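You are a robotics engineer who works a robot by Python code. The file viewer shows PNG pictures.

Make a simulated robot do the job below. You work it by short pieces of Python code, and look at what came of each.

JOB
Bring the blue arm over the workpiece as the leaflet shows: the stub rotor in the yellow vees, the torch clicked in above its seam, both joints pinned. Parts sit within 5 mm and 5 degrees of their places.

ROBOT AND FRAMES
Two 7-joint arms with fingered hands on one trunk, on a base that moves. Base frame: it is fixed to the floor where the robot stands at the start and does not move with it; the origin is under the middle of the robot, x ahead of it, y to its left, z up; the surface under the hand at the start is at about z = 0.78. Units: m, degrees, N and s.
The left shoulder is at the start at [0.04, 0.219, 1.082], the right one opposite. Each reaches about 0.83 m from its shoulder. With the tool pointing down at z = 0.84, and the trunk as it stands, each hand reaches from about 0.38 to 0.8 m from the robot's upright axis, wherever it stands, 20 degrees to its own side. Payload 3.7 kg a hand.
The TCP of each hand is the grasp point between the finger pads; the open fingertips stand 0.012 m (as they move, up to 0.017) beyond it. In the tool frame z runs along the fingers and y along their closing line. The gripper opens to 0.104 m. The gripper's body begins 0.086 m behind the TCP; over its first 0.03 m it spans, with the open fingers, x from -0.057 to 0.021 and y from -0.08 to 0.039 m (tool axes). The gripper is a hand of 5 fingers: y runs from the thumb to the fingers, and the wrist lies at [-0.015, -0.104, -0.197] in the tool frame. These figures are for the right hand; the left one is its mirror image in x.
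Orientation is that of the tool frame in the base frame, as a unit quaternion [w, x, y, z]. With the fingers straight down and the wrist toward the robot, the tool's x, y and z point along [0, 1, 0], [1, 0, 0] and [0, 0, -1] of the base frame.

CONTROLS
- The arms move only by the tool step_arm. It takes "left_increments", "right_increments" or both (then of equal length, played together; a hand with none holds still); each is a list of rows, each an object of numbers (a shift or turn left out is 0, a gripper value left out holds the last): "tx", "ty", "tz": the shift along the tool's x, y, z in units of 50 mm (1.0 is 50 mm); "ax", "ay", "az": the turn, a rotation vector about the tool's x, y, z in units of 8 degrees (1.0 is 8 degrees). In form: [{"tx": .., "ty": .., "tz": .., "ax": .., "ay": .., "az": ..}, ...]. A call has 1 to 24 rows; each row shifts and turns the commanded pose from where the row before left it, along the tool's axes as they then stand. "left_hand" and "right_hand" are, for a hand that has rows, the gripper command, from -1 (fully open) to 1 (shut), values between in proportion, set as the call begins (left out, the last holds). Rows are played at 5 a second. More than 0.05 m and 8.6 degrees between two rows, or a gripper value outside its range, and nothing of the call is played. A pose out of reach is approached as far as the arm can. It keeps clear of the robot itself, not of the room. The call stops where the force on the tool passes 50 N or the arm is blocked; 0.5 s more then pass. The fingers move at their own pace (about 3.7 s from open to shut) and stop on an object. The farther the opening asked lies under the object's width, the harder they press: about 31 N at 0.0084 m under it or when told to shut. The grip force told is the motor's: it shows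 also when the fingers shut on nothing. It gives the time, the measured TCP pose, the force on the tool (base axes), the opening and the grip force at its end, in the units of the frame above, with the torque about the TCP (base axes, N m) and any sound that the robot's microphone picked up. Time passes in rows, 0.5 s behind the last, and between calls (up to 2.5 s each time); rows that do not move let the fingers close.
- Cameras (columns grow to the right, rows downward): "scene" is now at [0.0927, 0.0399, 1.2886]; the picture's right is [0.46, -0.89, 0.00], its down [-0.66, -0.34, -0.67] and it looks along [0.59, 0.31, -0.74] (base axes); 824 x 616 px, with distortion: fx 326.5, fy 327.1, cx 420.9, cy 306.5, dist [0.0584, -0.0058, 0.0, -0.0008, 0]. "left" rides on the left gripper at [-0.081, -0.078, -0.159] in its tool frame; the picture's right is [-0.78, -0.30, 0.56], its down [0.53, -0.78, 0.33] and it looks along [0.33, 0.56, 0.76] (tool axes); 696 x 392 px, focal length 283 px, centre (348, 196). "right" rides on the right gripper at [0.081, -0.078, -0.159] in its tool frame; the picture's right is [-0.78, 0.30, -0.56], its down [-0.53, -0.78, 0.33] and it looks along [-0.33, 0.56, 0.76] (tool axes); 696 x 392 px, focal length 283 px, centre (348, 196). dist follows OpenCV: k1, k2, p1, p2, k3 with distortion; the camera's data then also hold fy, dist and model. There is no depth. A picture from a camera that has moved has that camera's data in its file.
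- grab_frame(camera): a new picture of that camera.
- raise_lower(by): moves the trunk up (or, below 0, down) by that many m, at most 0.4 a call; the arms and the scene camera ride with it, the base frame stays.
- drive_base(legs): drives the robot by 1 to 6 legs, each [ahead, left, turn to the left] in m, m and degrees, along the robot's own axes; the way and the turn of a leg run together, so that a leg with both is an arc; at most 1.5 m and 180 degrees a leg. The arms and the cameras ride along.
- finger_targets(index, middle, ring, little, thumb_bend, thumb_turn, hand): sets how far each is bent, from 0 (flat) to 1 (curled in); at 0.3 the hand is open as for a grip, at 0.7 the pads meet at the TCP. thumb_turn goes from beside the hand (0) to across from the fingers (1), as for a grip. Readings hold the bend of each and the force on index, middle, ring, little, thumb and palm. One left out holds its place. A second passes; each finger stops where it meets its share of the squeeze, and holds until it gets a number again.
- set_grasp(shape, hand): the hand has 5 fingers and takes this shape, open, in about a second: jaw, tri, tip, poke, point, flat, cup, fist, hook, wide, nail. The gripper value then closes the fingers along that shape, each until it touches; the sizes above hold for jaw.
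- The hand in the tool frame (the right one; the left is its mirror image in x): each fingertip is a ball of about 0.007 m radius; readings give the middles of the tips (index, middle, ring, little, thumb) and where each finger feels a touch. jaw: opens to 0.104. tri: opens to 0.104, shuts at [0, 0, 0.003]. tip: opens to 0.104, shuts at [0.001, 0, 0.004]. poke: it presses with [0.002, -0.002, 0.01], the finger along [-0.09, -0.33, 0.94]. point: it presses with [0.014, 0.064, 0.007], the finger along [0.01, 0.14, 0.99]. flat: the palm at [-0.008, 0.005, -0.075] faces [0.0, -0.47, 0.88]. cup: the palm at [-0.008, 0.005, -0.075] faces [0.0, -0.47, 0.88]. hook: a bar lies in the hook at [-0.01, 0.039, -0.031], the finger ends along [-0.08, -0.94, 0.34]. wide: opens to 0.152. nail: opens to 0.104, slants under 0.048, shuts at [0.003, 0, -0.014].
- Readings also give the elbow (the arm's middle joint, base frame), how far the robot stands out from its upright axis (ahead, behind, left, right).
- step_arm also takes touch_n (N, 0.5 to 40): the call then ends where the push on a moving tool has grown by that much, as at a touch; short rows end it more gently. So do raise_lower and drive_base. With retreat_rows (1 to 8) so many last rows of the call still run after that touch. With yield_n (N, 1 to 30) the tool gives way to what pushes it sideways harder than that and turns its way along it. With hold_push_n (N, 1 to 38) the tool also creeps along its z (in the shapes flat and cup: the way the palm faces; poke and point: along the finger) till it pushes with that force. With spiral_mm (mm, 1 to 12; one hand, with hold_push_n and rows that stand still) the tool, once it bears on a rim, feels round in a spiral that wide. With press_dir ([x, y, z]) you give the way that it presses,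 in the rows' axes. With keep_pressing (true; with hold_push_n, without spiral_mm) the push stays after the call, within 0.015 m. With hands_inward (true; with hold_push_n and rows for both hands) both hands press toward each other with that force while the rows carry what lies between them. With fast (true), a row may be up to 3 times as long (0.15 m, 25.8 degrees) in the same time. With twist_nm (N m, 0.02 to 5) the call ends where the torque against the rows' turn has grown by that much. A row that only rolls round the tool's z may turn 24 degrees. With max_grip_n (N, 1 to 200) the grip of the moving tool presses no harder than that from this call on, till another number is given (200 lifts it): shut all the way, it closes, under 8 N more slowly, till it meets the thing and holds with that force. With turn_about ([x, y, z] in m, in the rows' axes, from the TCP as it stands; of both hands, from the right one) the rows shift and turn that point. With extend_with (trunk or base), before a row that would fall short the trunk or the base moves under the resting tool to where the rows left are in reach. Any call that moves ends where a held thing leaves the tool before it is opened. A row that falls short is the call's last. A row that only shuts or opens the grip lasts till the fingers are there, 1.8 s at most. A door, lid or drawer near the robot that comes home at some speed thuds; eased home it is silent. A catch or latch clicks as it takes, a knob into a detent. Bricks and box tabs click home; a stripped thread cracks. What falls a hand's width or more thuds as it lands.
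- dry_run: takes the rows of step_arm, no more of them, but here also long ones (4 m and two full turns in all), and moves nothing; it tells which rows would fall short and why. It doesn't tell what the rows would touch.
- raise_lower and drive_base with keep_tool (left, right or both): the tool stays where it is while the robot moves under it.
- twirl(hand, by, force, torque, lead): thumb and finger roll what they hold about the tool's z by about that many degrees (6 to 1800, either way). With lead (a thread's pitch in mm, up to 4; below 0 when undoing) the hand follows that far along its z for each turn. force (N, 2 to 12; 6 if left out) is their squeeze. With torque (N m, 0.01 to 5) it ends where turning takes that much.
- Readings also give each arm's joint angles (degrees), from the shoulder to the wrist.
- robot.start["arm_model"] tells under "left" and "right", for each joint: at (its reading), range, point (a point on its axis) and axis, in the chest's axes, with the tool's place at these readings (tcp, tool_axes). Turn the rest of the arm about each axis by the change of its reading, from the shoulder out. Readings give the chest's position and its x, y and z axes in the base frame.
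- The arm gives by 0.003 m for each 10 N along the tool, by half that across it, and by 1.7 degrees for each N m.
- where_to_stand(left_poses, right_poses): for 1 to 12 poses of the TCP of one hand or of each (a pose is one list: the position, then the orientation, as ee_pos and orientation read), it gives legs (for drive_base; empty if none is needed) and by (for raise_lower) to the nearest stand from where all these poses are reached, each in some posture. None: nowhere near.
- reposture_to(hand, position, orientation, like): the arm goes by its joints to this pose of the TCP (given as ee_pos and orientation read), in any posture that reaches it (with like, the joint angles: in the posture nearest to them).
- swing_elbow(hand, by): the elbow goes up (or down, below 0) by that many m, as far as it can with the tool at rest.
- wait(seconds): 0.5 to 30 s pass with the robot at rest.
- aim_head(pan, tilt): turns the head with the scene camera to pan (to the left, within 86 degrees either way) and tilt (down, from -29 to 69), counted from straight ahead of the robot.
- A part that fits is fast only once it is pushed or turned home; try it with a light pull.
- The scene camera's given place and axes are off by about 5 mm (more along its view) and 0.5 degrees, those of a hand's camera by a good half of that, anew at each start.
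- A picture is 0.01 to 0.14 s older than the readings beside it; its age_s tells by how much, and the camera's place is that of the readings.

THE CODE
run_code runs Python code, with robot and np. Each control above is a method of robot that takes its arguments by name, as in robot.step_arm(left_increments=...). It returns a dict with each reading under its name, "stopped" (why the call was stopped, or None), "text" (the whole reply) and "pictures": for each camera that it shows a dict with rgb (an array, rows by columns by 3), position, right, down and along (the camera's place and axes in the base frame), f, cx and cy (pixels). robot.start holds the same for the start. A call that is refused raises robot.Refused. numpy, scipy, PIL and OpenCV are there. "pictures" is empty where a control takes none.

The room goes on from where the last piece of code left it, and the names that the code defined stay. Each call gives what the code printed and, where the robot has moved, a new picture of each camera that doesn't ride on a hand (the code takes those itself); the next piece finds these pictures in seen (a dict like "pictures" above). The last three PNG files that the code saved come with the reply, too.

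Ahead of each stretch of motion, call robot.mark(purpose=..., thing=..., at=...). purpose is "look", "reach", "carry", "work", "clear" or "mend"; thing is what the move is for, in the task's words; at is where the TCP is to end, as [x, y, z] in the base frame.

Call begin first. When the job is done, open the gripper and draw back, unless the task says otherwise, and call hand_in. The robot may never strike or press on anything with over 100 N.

Request:
begin()

```text
The code runs in /workdir/runs/start0.
time_s: 0.0
left_ee_pos: [0.3377, 0.4033, 1.1826]
left_orientation: [0.0, 0.707, 0.707, -0.001]
left_wrist_force: [0.2, -1.0, 0.1]
left_wrist_torque: [0.01, 0.02, 0.02]
left_finger_gap: 0.1038
left_grasp_force: 0.2
left_shape: jaw
left_bend: [0.3, 0.3, 0.3, 0.3, 0.3, 0.97]
left_finger forces: [0.1, 0.1, 0.0, 0.0, 0.0, 0.1]
left_fingertips: [[-0.0051, 0.0578, 0.0033], [0.0103, 0.0587, 0.0041], [0.028, 0.0604, -0.0006], [0.0431, 0.0563, -0.0188], [-0.0001, -0.0586, 0.0017]]
left_joint angles: [24.4, 117.5, 15.0, 104.4, 116.2, -84.4, 19.7]
left_elbow: [-0.0056, 0.4987, 1.2281]
right_ee_pos: [0.4272, 0.0097, 1.2091]
right_orientation: [0.0, 0.706, 0.708, 0.0]
right_wrist_force: [-0.3, 0.2, 0.5]
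right_wrist_torque: [-0.03, -0.02, -0.01]
right_finger_gap: 0.1037
right_grasp_force: 0.1
right_shape: jaw
right_bend: [0.3, 0.3, 0.3, 0.3, 0.3, 0.97]
right_finger forces: [0.0, 0.0, 0.0, 0.0, 0.0, 0.0]
right_fingertips: [[0.0065, 0.0579, 0.0029], [-0.0115, 0.0598, 0.0039], [-0.0274, 0.0597, -0.0001], [-0.0428, 0.0577, -0.0192], [-0.0003, -0.0587, 0.0023]]
right_joint angles: [126.6, 12.3, -72.4, 84.6, -92.1, 107.3, -108.1]
right_elbow: [0.2902, -0.2678, 1.273]
trunk travel left (down, up): [-0.319, 0.152]
robot x, y, heading: [-0.0022, 0.0019, 0.1]
stands out: [0.502, 0.39, 0.575, 0.335]
chest position: [0.0011, 0.003, 1.081]
chest axes: [[1.0, 0.0, -0.0005], [0.0, 1.0, -0.0018], [0.0005, 0.0018, 1.0]]
head pan, tilt: [27.5, 47.9]
at 0 s; pictures: scene
```

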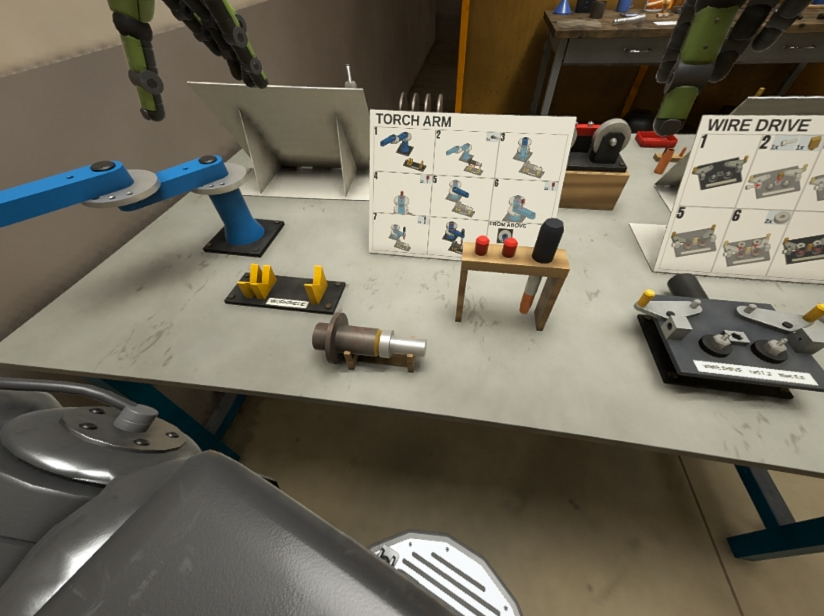

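```python
from PIL import Image
import cv2, json
print(robot.start.keys())
P={}
for c in ['scene','left','right']:
    r=robot.grab_frame(camera=c)
    p=r['pictures'][c]; P[c]=p
    print(c,{k:v for k,v in p.items() if k!='rgb'})
    Image.fromarray(p['rgb']).save(f'{c}0.png')
im=Image.fromarray(P['scene']['rgb']).crop((360,100,590,270)).resize((1380,1020),Image.LANCZOS); im.save('leaf.png')
print(robot.start['arm_model'])
```

```text
dict_keys(['stopped', 'text', 'time_s', 'left_ee_pos', 'left_orientation', 'left_wrist_force', 'left_wrist_torque', 'left_finger_gap', 'left_grasp_force', 'left_shape', 'left_bend', 'left_finger forces', 'left_fingertips', 'left_joint angles', 'left_elbow', 'right_ee_pos', 'right_orientation', 'right_wrist_force', 'right_wrist_torque', 'right_finger_gap', 'right_grasp_force', 'right_shape', 'right_bend', 'right_finger forces', 'right_fingertips', 'right_joint angles', 'right_elbow', 'trunk travel left (down, up)', 'robot x, y, heading', 'stands out', 'chest position', 'chest axes', 'head pan, tilt', 'pictures', 'arm_model'])
scene {'position': array([0.0927, 0.0399, 1.2886]), 'right': array([ 0.4618, -0.887 ,  0.0014]), 'down': array([-0.6586, -0.344 , -0.6693]), 'along': array([ 0.5941,  0.3082, -0.743 ]), 'f': 326.5, 'cx': 420.9, 'cy': 306.5, 'fy': 327.1, 'dist': array([ 0.0584, -0.0058,  0.    , -0.0008,  0.    ]), 'model': 'radial', 'age_s': 0.035}
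left {'position': array([0.2593, 0.3217, 1.3419]), 'right': array([-0.297 , -0.7767, -0.5555]), 'down': array([-0.7771,  0.5347, -0.3323]), 'along': array([ 0.555 ,  0.333 , -0.7623]), 'f': 283.1, 'cx': 348.0, 'cy': 196.0, 'age_s': 0.048}
right {'position': array([0.3476, 0.0899, 1.3679]), 'right': array([ 0.297 , -0.7753,  0.5573]), 'down': array([-0.7769, -0.5355, -0.331 ]), 'along': array([ 0.5551, -0.3347, -0.7615]), 'f': 283.1, 'cx': 348.0, 'cy': 196.0, 'age_s': 0.033}
{'left': {'at': [24.4, 117.55, 15.03, 104.37, 116.24, -84.36, 19.71], 'range': [[-66.0, 170.0], [-23.0, 147.0], [-147.0, 147.0], [2.0, 144.0], [-164.0, 164.0], [-115.0, 115.0], [-172.0, 172.0]], 'point': [[0.0395, 0.1486, 0.0009], [0.0395, 0.2171, 0.001], [0.0213, 0.3014, 0.0412], [-0.0055, 0.4957, 0.1473], [0.0703, 0.4807, 0.2039], [0.231, 0.4136, 0.3004], [0.2641, 0.4137, 0.2565]], 'axis': [[0.0, -1.0, -0.0018], [0.9104, -0.0008, 0.4136], [0.1913, -0.8858, -0.4227], [0.5903, 0.4479, -0.6715], [-0.8071, 0.3371, -0.4847], [-0.2693, -0.9408, -0.2059], [-0.6022, -0.0023, 0.7983]], 'slides': [False, False, False, False, False, False, False], 'tcp': [0.3355, 0.3991, 0.1032], 'tool_axes': [[0.0001, 1.0, 0.0029], [1.0, -0.0001, 0.0005], [0.0005, 0.0029, -1.0]]}, 'right': {'at': [126.62, 12.31, -72.43, 84.56, -92.08, 107.33, -108.09], 'range': [[-66.0, 170.0], [-23.0, 147.0], [-147.0, 147.0], [2.0, 144.0], [-164.0, 164.0], [-115.0, 115.0], [-172.0, 172.0]], 'point': [[0.0395, -0.1526, 0.0003], [0.0395, -0.2211, 0.0002], [0.1141, -0.2415, 0.0557], [0.2877, -0.2705, 0.1924], [0.3088, -0.1916, 0.2425], [0.3202, -0.0112, 0.3259], [0.3533, -0.0111, 0.282]], 'axis': [[0.0, -1.0, -0.0018], [0.597, 0.0015, -0.8023], [0.7838, -0.2143, 0.5828], [-0.6207, -0.2962, 0.7259], [0.0573, 0.9063, 0.4188], [-0.7588, 0.3121, -0.5716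], [0.6023, 0.0022, -0.7983]], 'slides': [False, False, False, False, False, False, False], 'tcp': [0.4247, 0.0044, 0.1288], 'tool_axes': [[0.0001, 1.0, 0.0028], [1.0, -0.0001, 0.0006], [0.0006, 0.0028, -1.0]]}}
at 0 s; pictures: left0.png, right0.png, leaf.png
```

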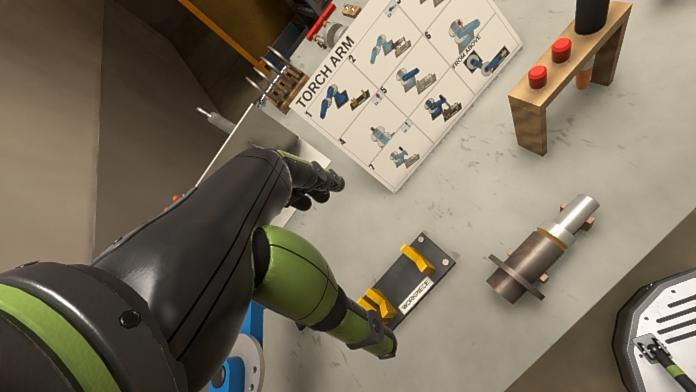

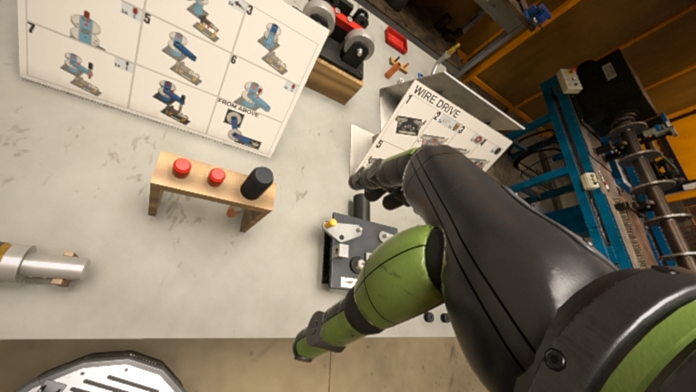

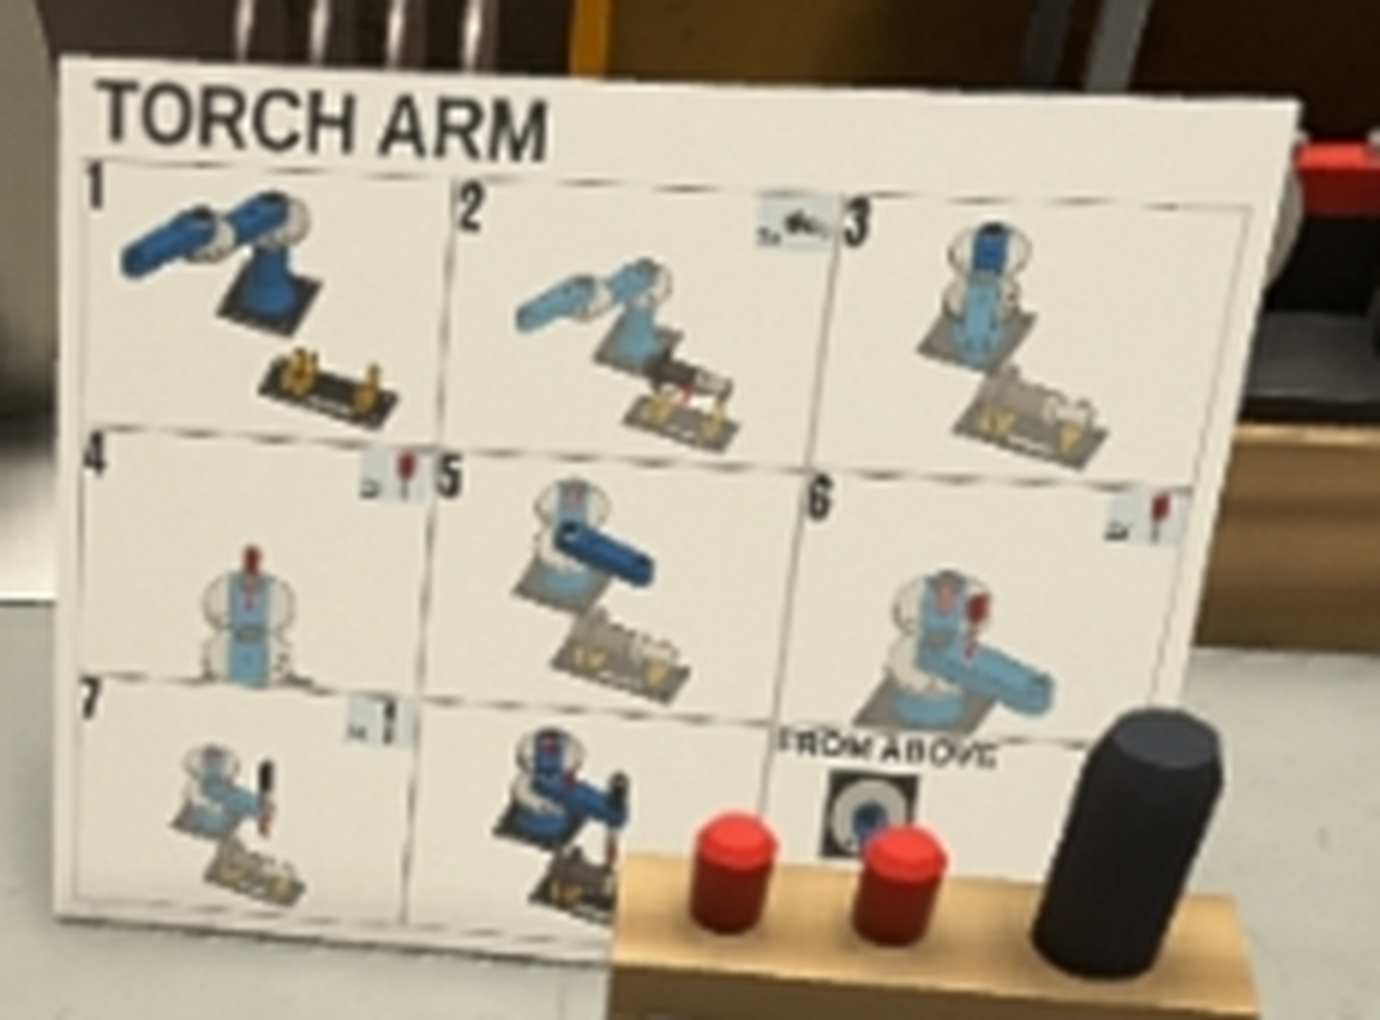

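```python
def grab(c,n=4):
    ps=[robot.grab_frame(camera=c)['pictures'][c] for _ in range(n)]
    p=dict(ps[-1]); p['rgb']=np.clip(np.mean([q['rgb'].astype(float) for q in ps],0)+.5,0,255).astype(np.uint8)
    return p
def crop(p,box,s,name,grid=False):
    from PIL import ImageDraw
    im=Image.fromarray(p['rgb']).crop(box); im=im.resize((int(im.width*s),int(im.height*s)),Image.BICUBIC)
    if grid:
        d=ImageDraw.Draw(im)
        for x in range((box[0]//grid+1)*grid,box[2],grid):
            X=(x-box[0]+.5)*s; d.line([(X,0),(X,10)],fill=(255,0,255)); d.text((X+2,10),str(x),fill=(255,0,255))
            for y in range((box[1]//grid+1)*grid,box[3],grid):
                Y=(y-box[1]+.5)*s; d.point([(X,Y),(X+1,Y),(X,Y+1),(X-1,Y),(X,Y-1)],fill=(255,0,255))
        for y in range((box[1]//grid+1)*grid,box[3],grid):
            Y=(y-box[1]+.5)*s; d.line([(0,Y),(10,Y)],fill=(255,0,255)); d.text((12,Y-5),str(y),fill=(255,0,255))
    im.save(name)
S0=grab('scene',8);L0=grab('left',8);R0=grab('right',8)
crop(R0,(10,0,340,170),4.5,'a.png')
crop(L0,(285,0,535,200),5,'b.png')
crop(S0,(0,130,460,390),3.4,'c.png',20)
```

```text
at 0 s; pictures: a.png, b.png, c.png
```

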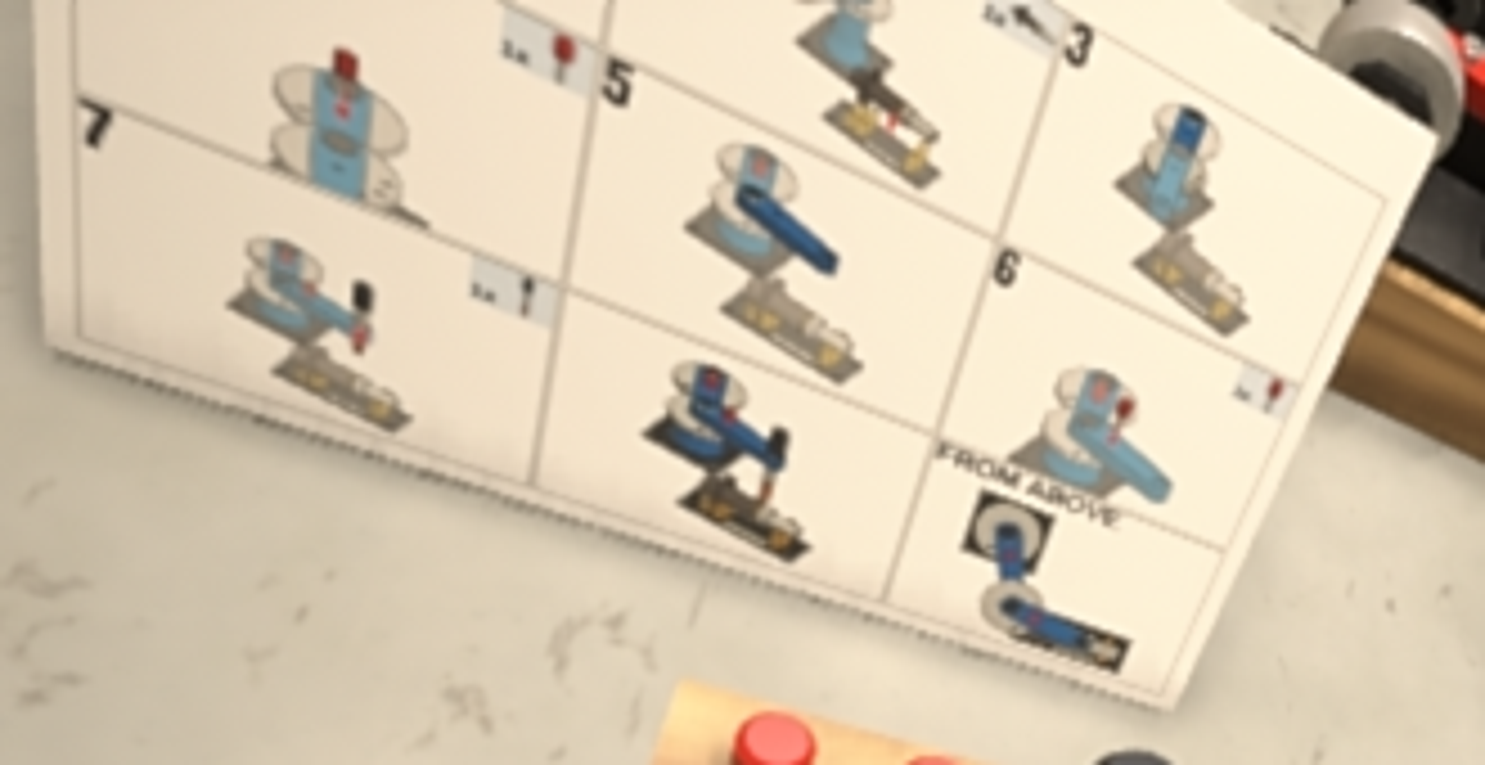

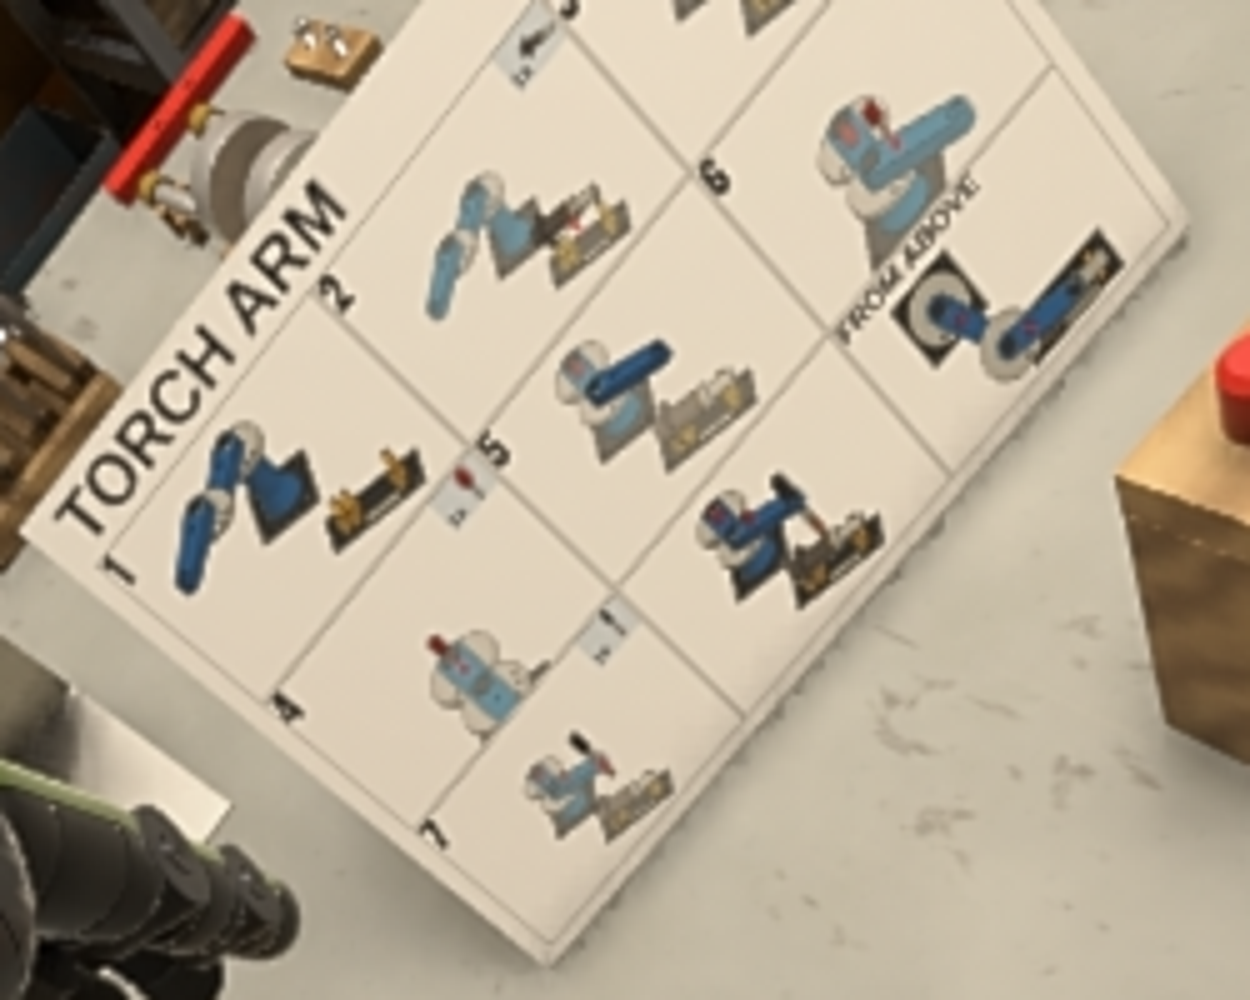

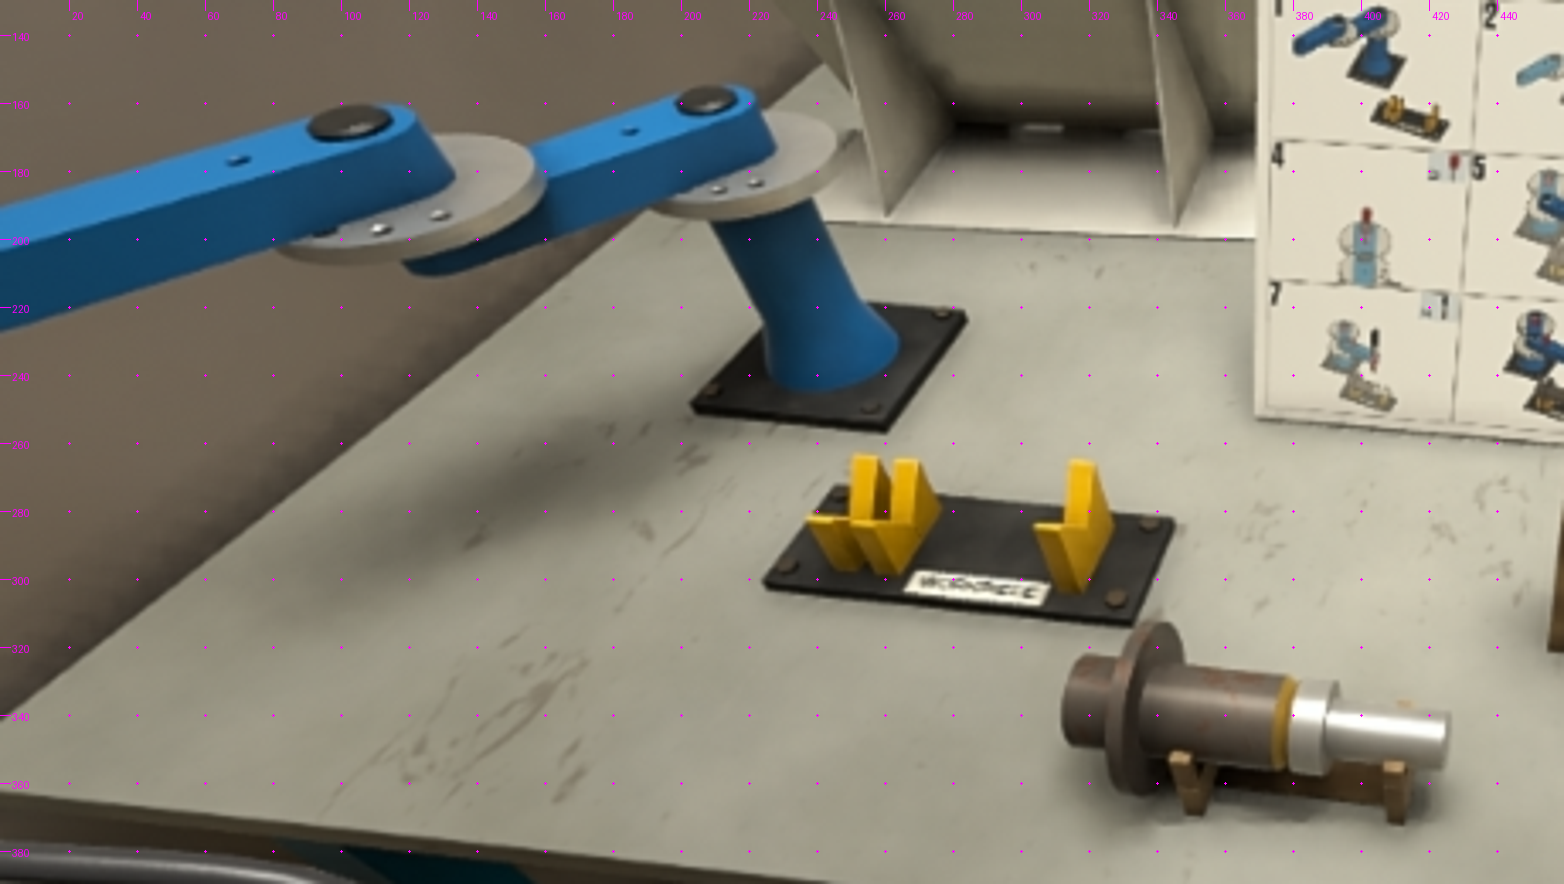

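```python
from scipy.spatial.transform import Rotation as Rot
np.set_printoptions(precision=4,suppress=True,linewidth=160)
def Kmat(p): return np.array([[p['f'],0,p['cx']],[0,p.get('fy',p['f']),p['cy']],[0,0,1.]])
def Rc(p): return np.array([p['right'],p['down'],p['along']]).T
def ray(p,u,v):
    d=np.array(p.get('dist',np.zeros(5)),float)
    x=cv2.undistortPoints(np.array([[[u,v]]],float),Kmat(p),d)[0,0]
    r=Rc(p)@np.array([x[0],x[1],1]); return np.array(p['position'],float),r/np.linalg.norm(r)
def onz(p,u,v,z):
    o,r=ray(p,u,v); return o+r*(z-o[2])/r[2]
def proj(p,X):
    X=np.atleast_2d(np.array(X,float)); c=(X-p['position'])@Rc(p)
    uv,_=cv2.projectPoints(c.reshape(-1,1,3),np.zeros(3),np.zeros(3),Kmat(p),np.array(p.get('dist',np.zeros(5)),float))
    return uv.reshape(-1,2).squeeze()
def tri(*obs):
    A=np.zeros((3,3));b=np.zeros(3);rs=[]
    for p,u,v in obs:
        o,r=ray(p,u,v);M=np.eye(3)-np.outer(r,r);A+=M;b+=M@o;rs.append((o,M))
    X=np.linalg.solve(A,b); return X,[round(float(np.linalg.norm(M@(X-o)))*1000,1) for o,M in rs]
robot.mark(purpose='look',thing='blue arm',at=[0.3377,0.4033,1.1826])
r=robot.aim_head(pan=58,tilt=42)
print(r['text'])
S1=grab('scene',8)
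crop(S1,(130,110,620,400),3.2,'a.png',20)
crop(L0,(330,170,630,360),5,'b.png',20)
crop(S0,(290,200,600,390),5,'c.png',20)
```

```text
time_s: 1.4
left_ee_pos: [0.3378, 0.4031, 1.1824]
left_orientation: [0.0, 0.707, 0.707, -0.002]
left_wrist_force: [0.1, -0.2, -1.0]
left_wrist_torque: [-0.03, -0.01, 0.0]
left_finger_gap: 0.1038
left_grasp_force: 0.1
left_shape: jaw
left_bend: [0.3, 0.3, 0.3, 0.3, 0.3, 0.97]
left_finger forces: [0.0, 0.0, 0.1, 0.1, 0.1, 0.1]
left_fingertips: [[-0.0051, 0.0578, 0.0033], [0.0103, 0.0587, 0.0041], [0.028, 0.0604, -0.0006], [0.0431, 0.0563, -0.0188], [-0.0001, -0.0586, 0.0017]]
left_joint angles: [24.4, 117.5, 15.0, 104.4, 116.3, -84.3, 19.7]
left_elbow: [-0.0056, 0.4987, 1.2281]
right_ee_pos: [0.4274, 0.0096, 1.2093]
right_orientation: [0.0, 0.706, 0.708, 0.0]
right_wrist_force: [-1.0, 0.1, -0.6]
right_wrist_torque: [0.0, 0.0, 0.01]
right_finger_gap: 0.1037
right_grasp_force: 0.1
right_shape: jaw
right_bend: [0.3, 0.3, 0.3, 0.3, 0.3, 0.97]
right_finger forces: [0.0, 0.1, 0.0, 0.1, 0.0, 0.0]
right_fingertips: [[0.0065, 0.0579, 0.0029], [-0.0115, 0.0598, 0.0039], [-0.0274, 0.0597, -0.0001], [-0.0428, 0.0577, -0.0192], [-0.0003, -0.0587, 0.0023]]
right_joint angles: [126.6, 12.3, -72.5, 84.4, -92.1, 107.4, -108.2]
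right_elbow: [0.2902, -0.2678, 1.273]
trunk travel left (down, up): [-0.319, 0.152]
robot x, y, heading: [-0.0022, 0.0019, 0.1]
stands out: [0.502, 0.39, 0.575, 0.335]
chest position: [0.0011, 0.003, 1.081]
chest axes: [[1.0, 0.0, -0.0005], [0.0, 1.0, -0.0019], [0.0005, 0.0019, 1.0]]
head pan, tilt: [58.0, 42.1]
at 1 s; pictures: scene, a.png, b.png, c.png
```

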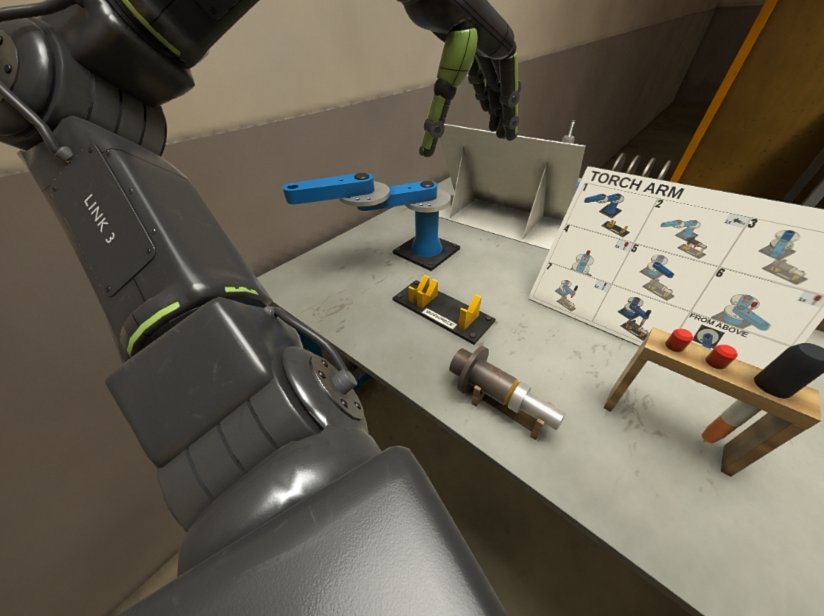

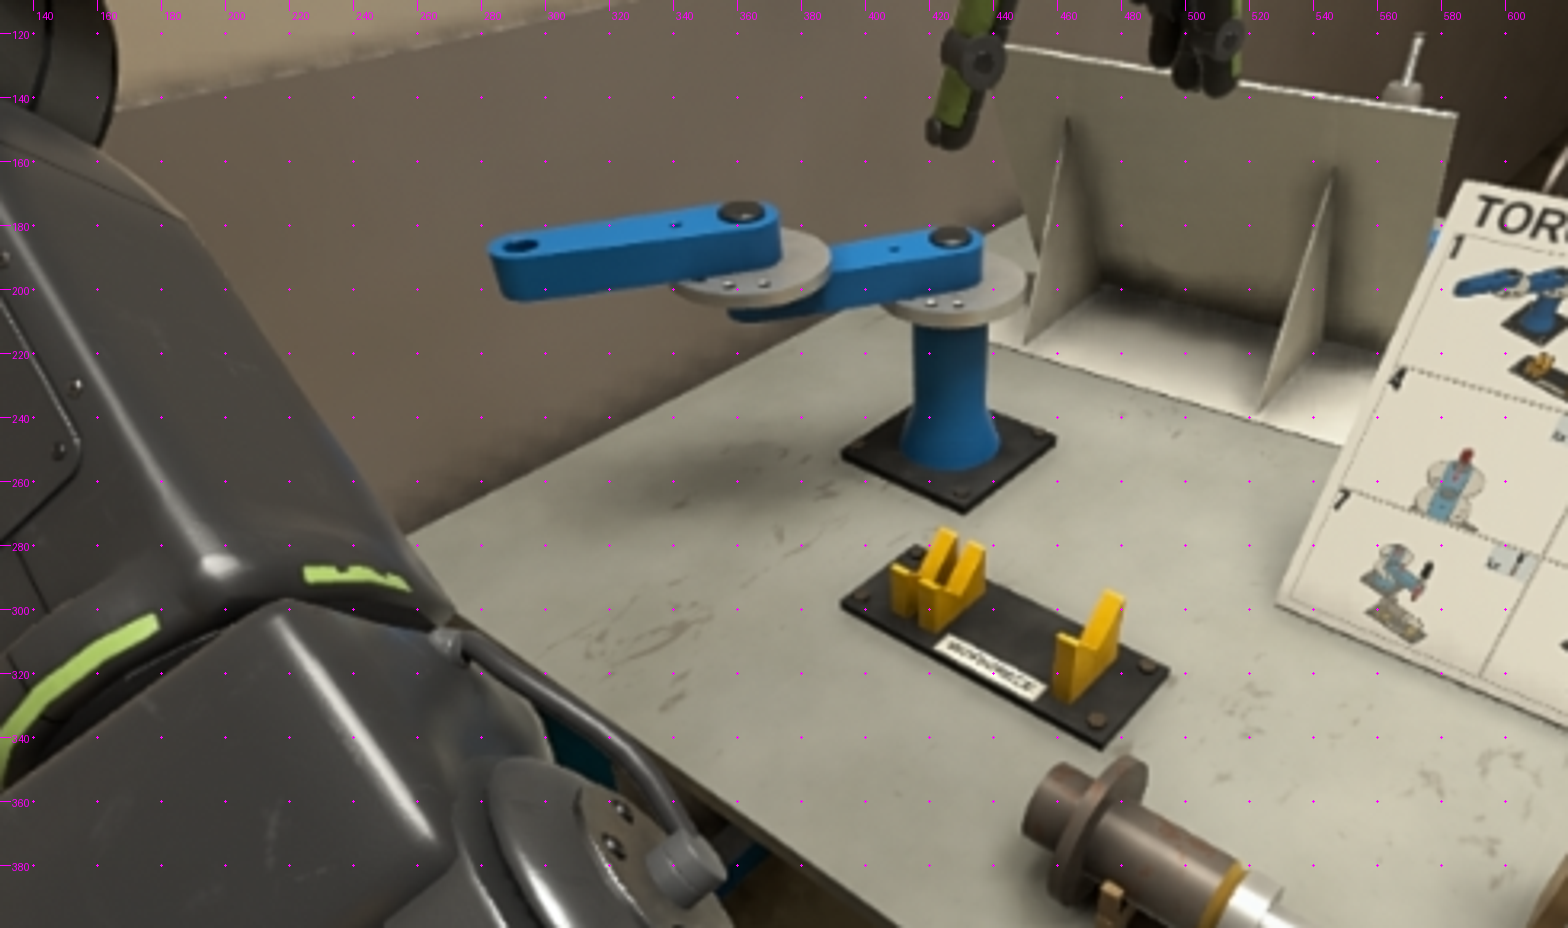

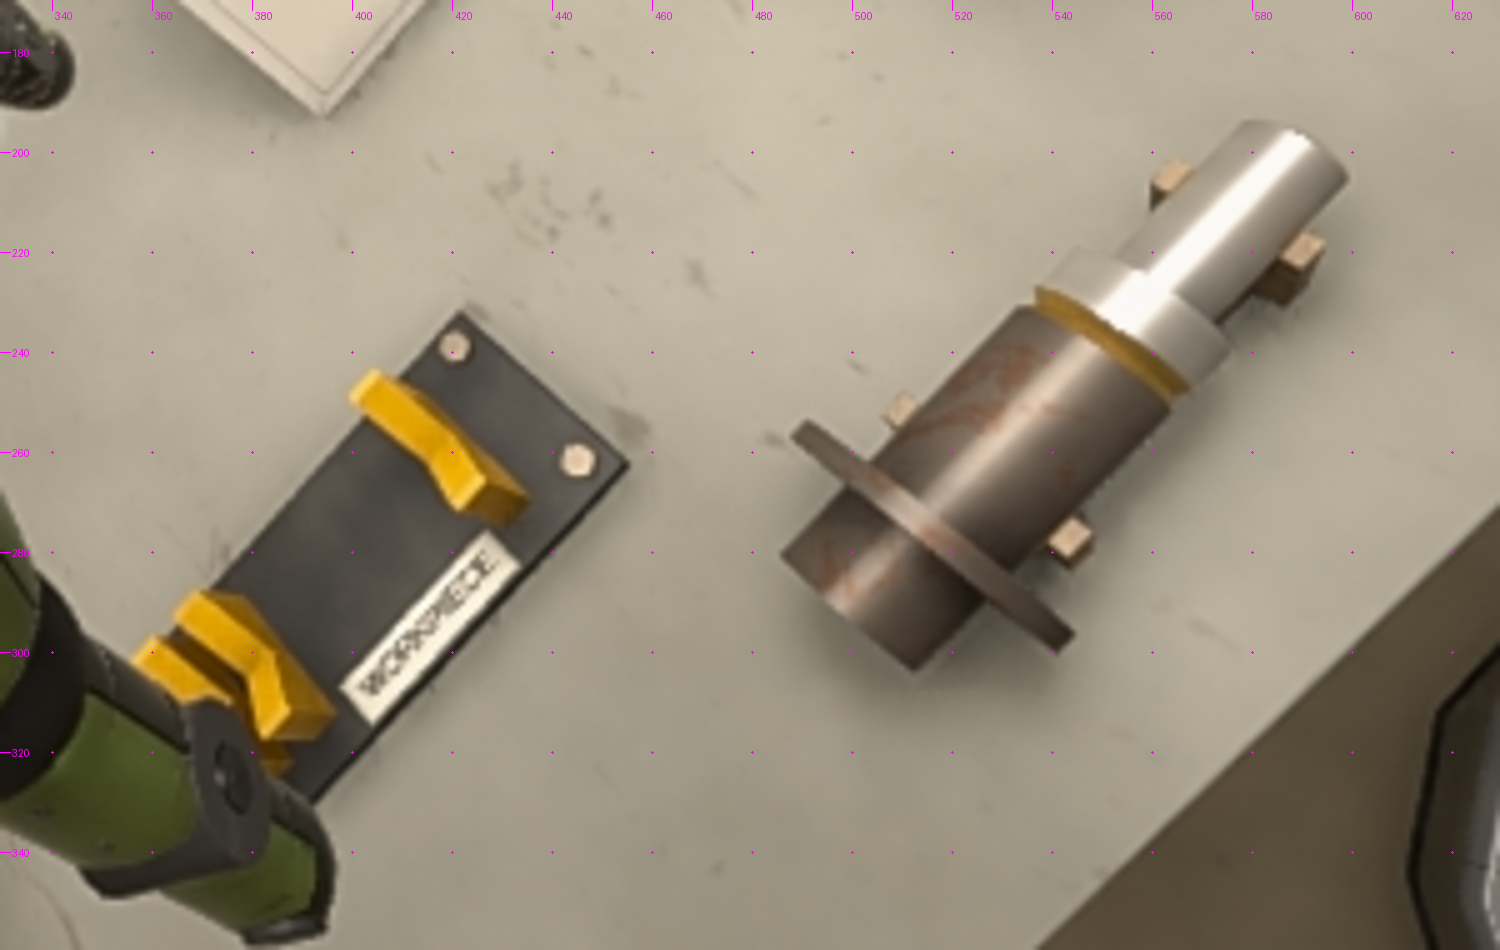

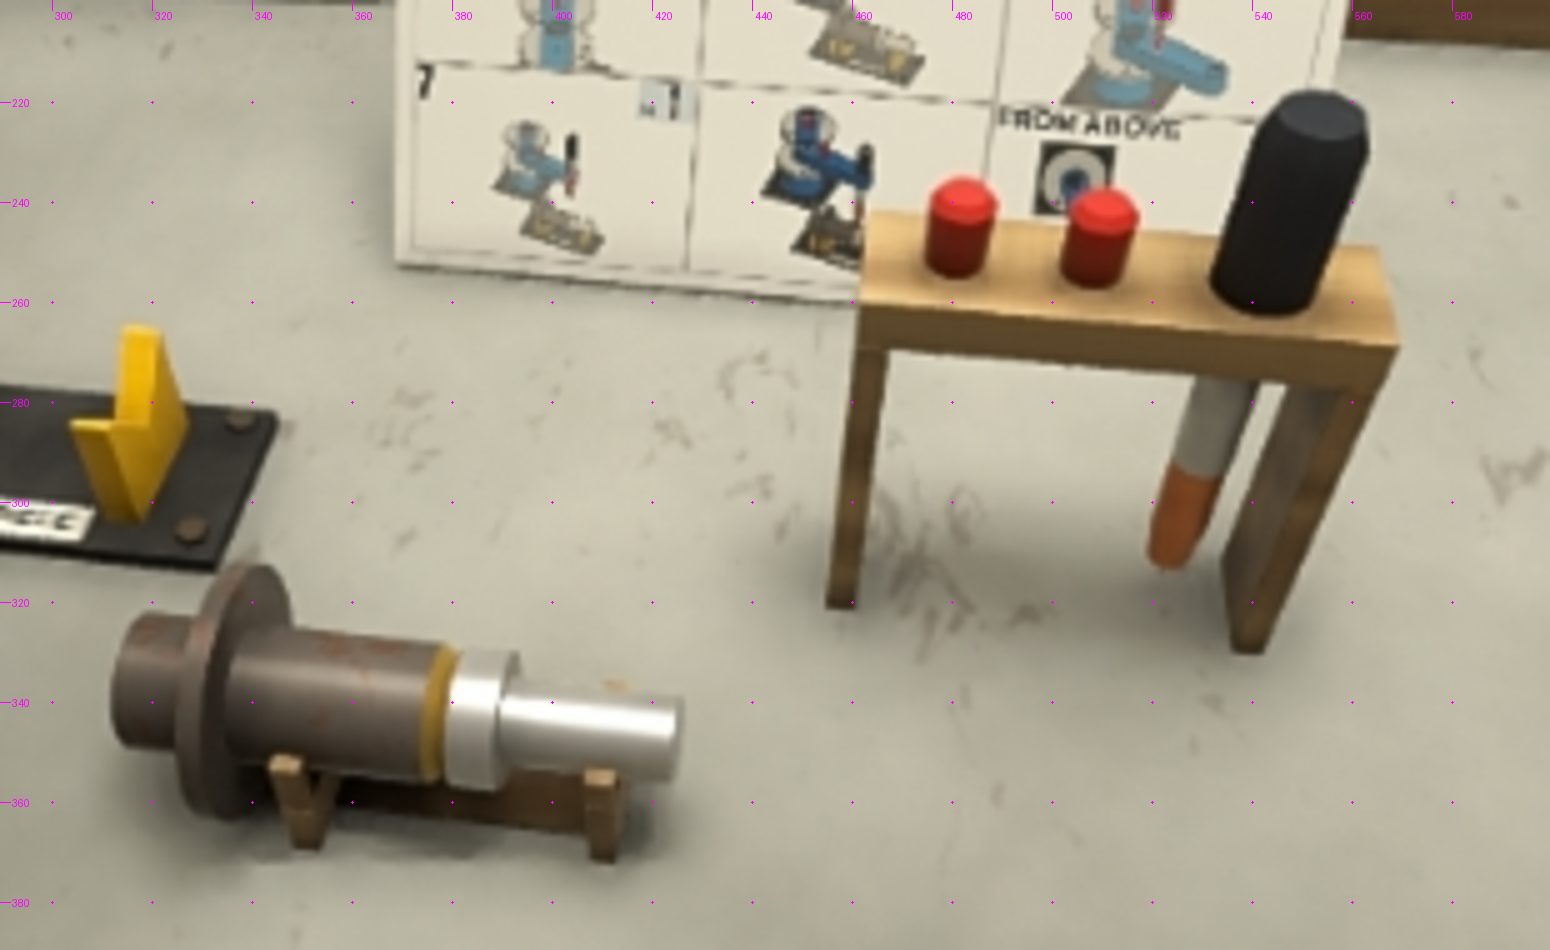

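```python
crop(L0,(490,0,660,170),6,'a.png',20)
crop(R0,(0,130,300,310),5,'b.png',20)
crop(S1,(560,280,824,490),5,'c.png',20)
print({k:v for k,v in S1.items() if k!='rgb'})
```

```text
{'position': array([0.0662, 0.0755, 1.2971]), 'right': array([ 0.8482, -0.5297,  0.0006]), 'down': array([-0.3554, -0.5699, -0.7409]), 'along': array([ 0.3928,  0.6282, -0.6716]), 'f': 326.5, 'cx': 420.9, 'cy': 306.5, 'fy': 327.1, 'dist': array([ 0.0584, -0.0058,  0.    , -0.0008,  0.    ]), 'model': 'radial', 'age_s': 0.019}
at 1 s; pictures: a.png, b.png, c.png
```

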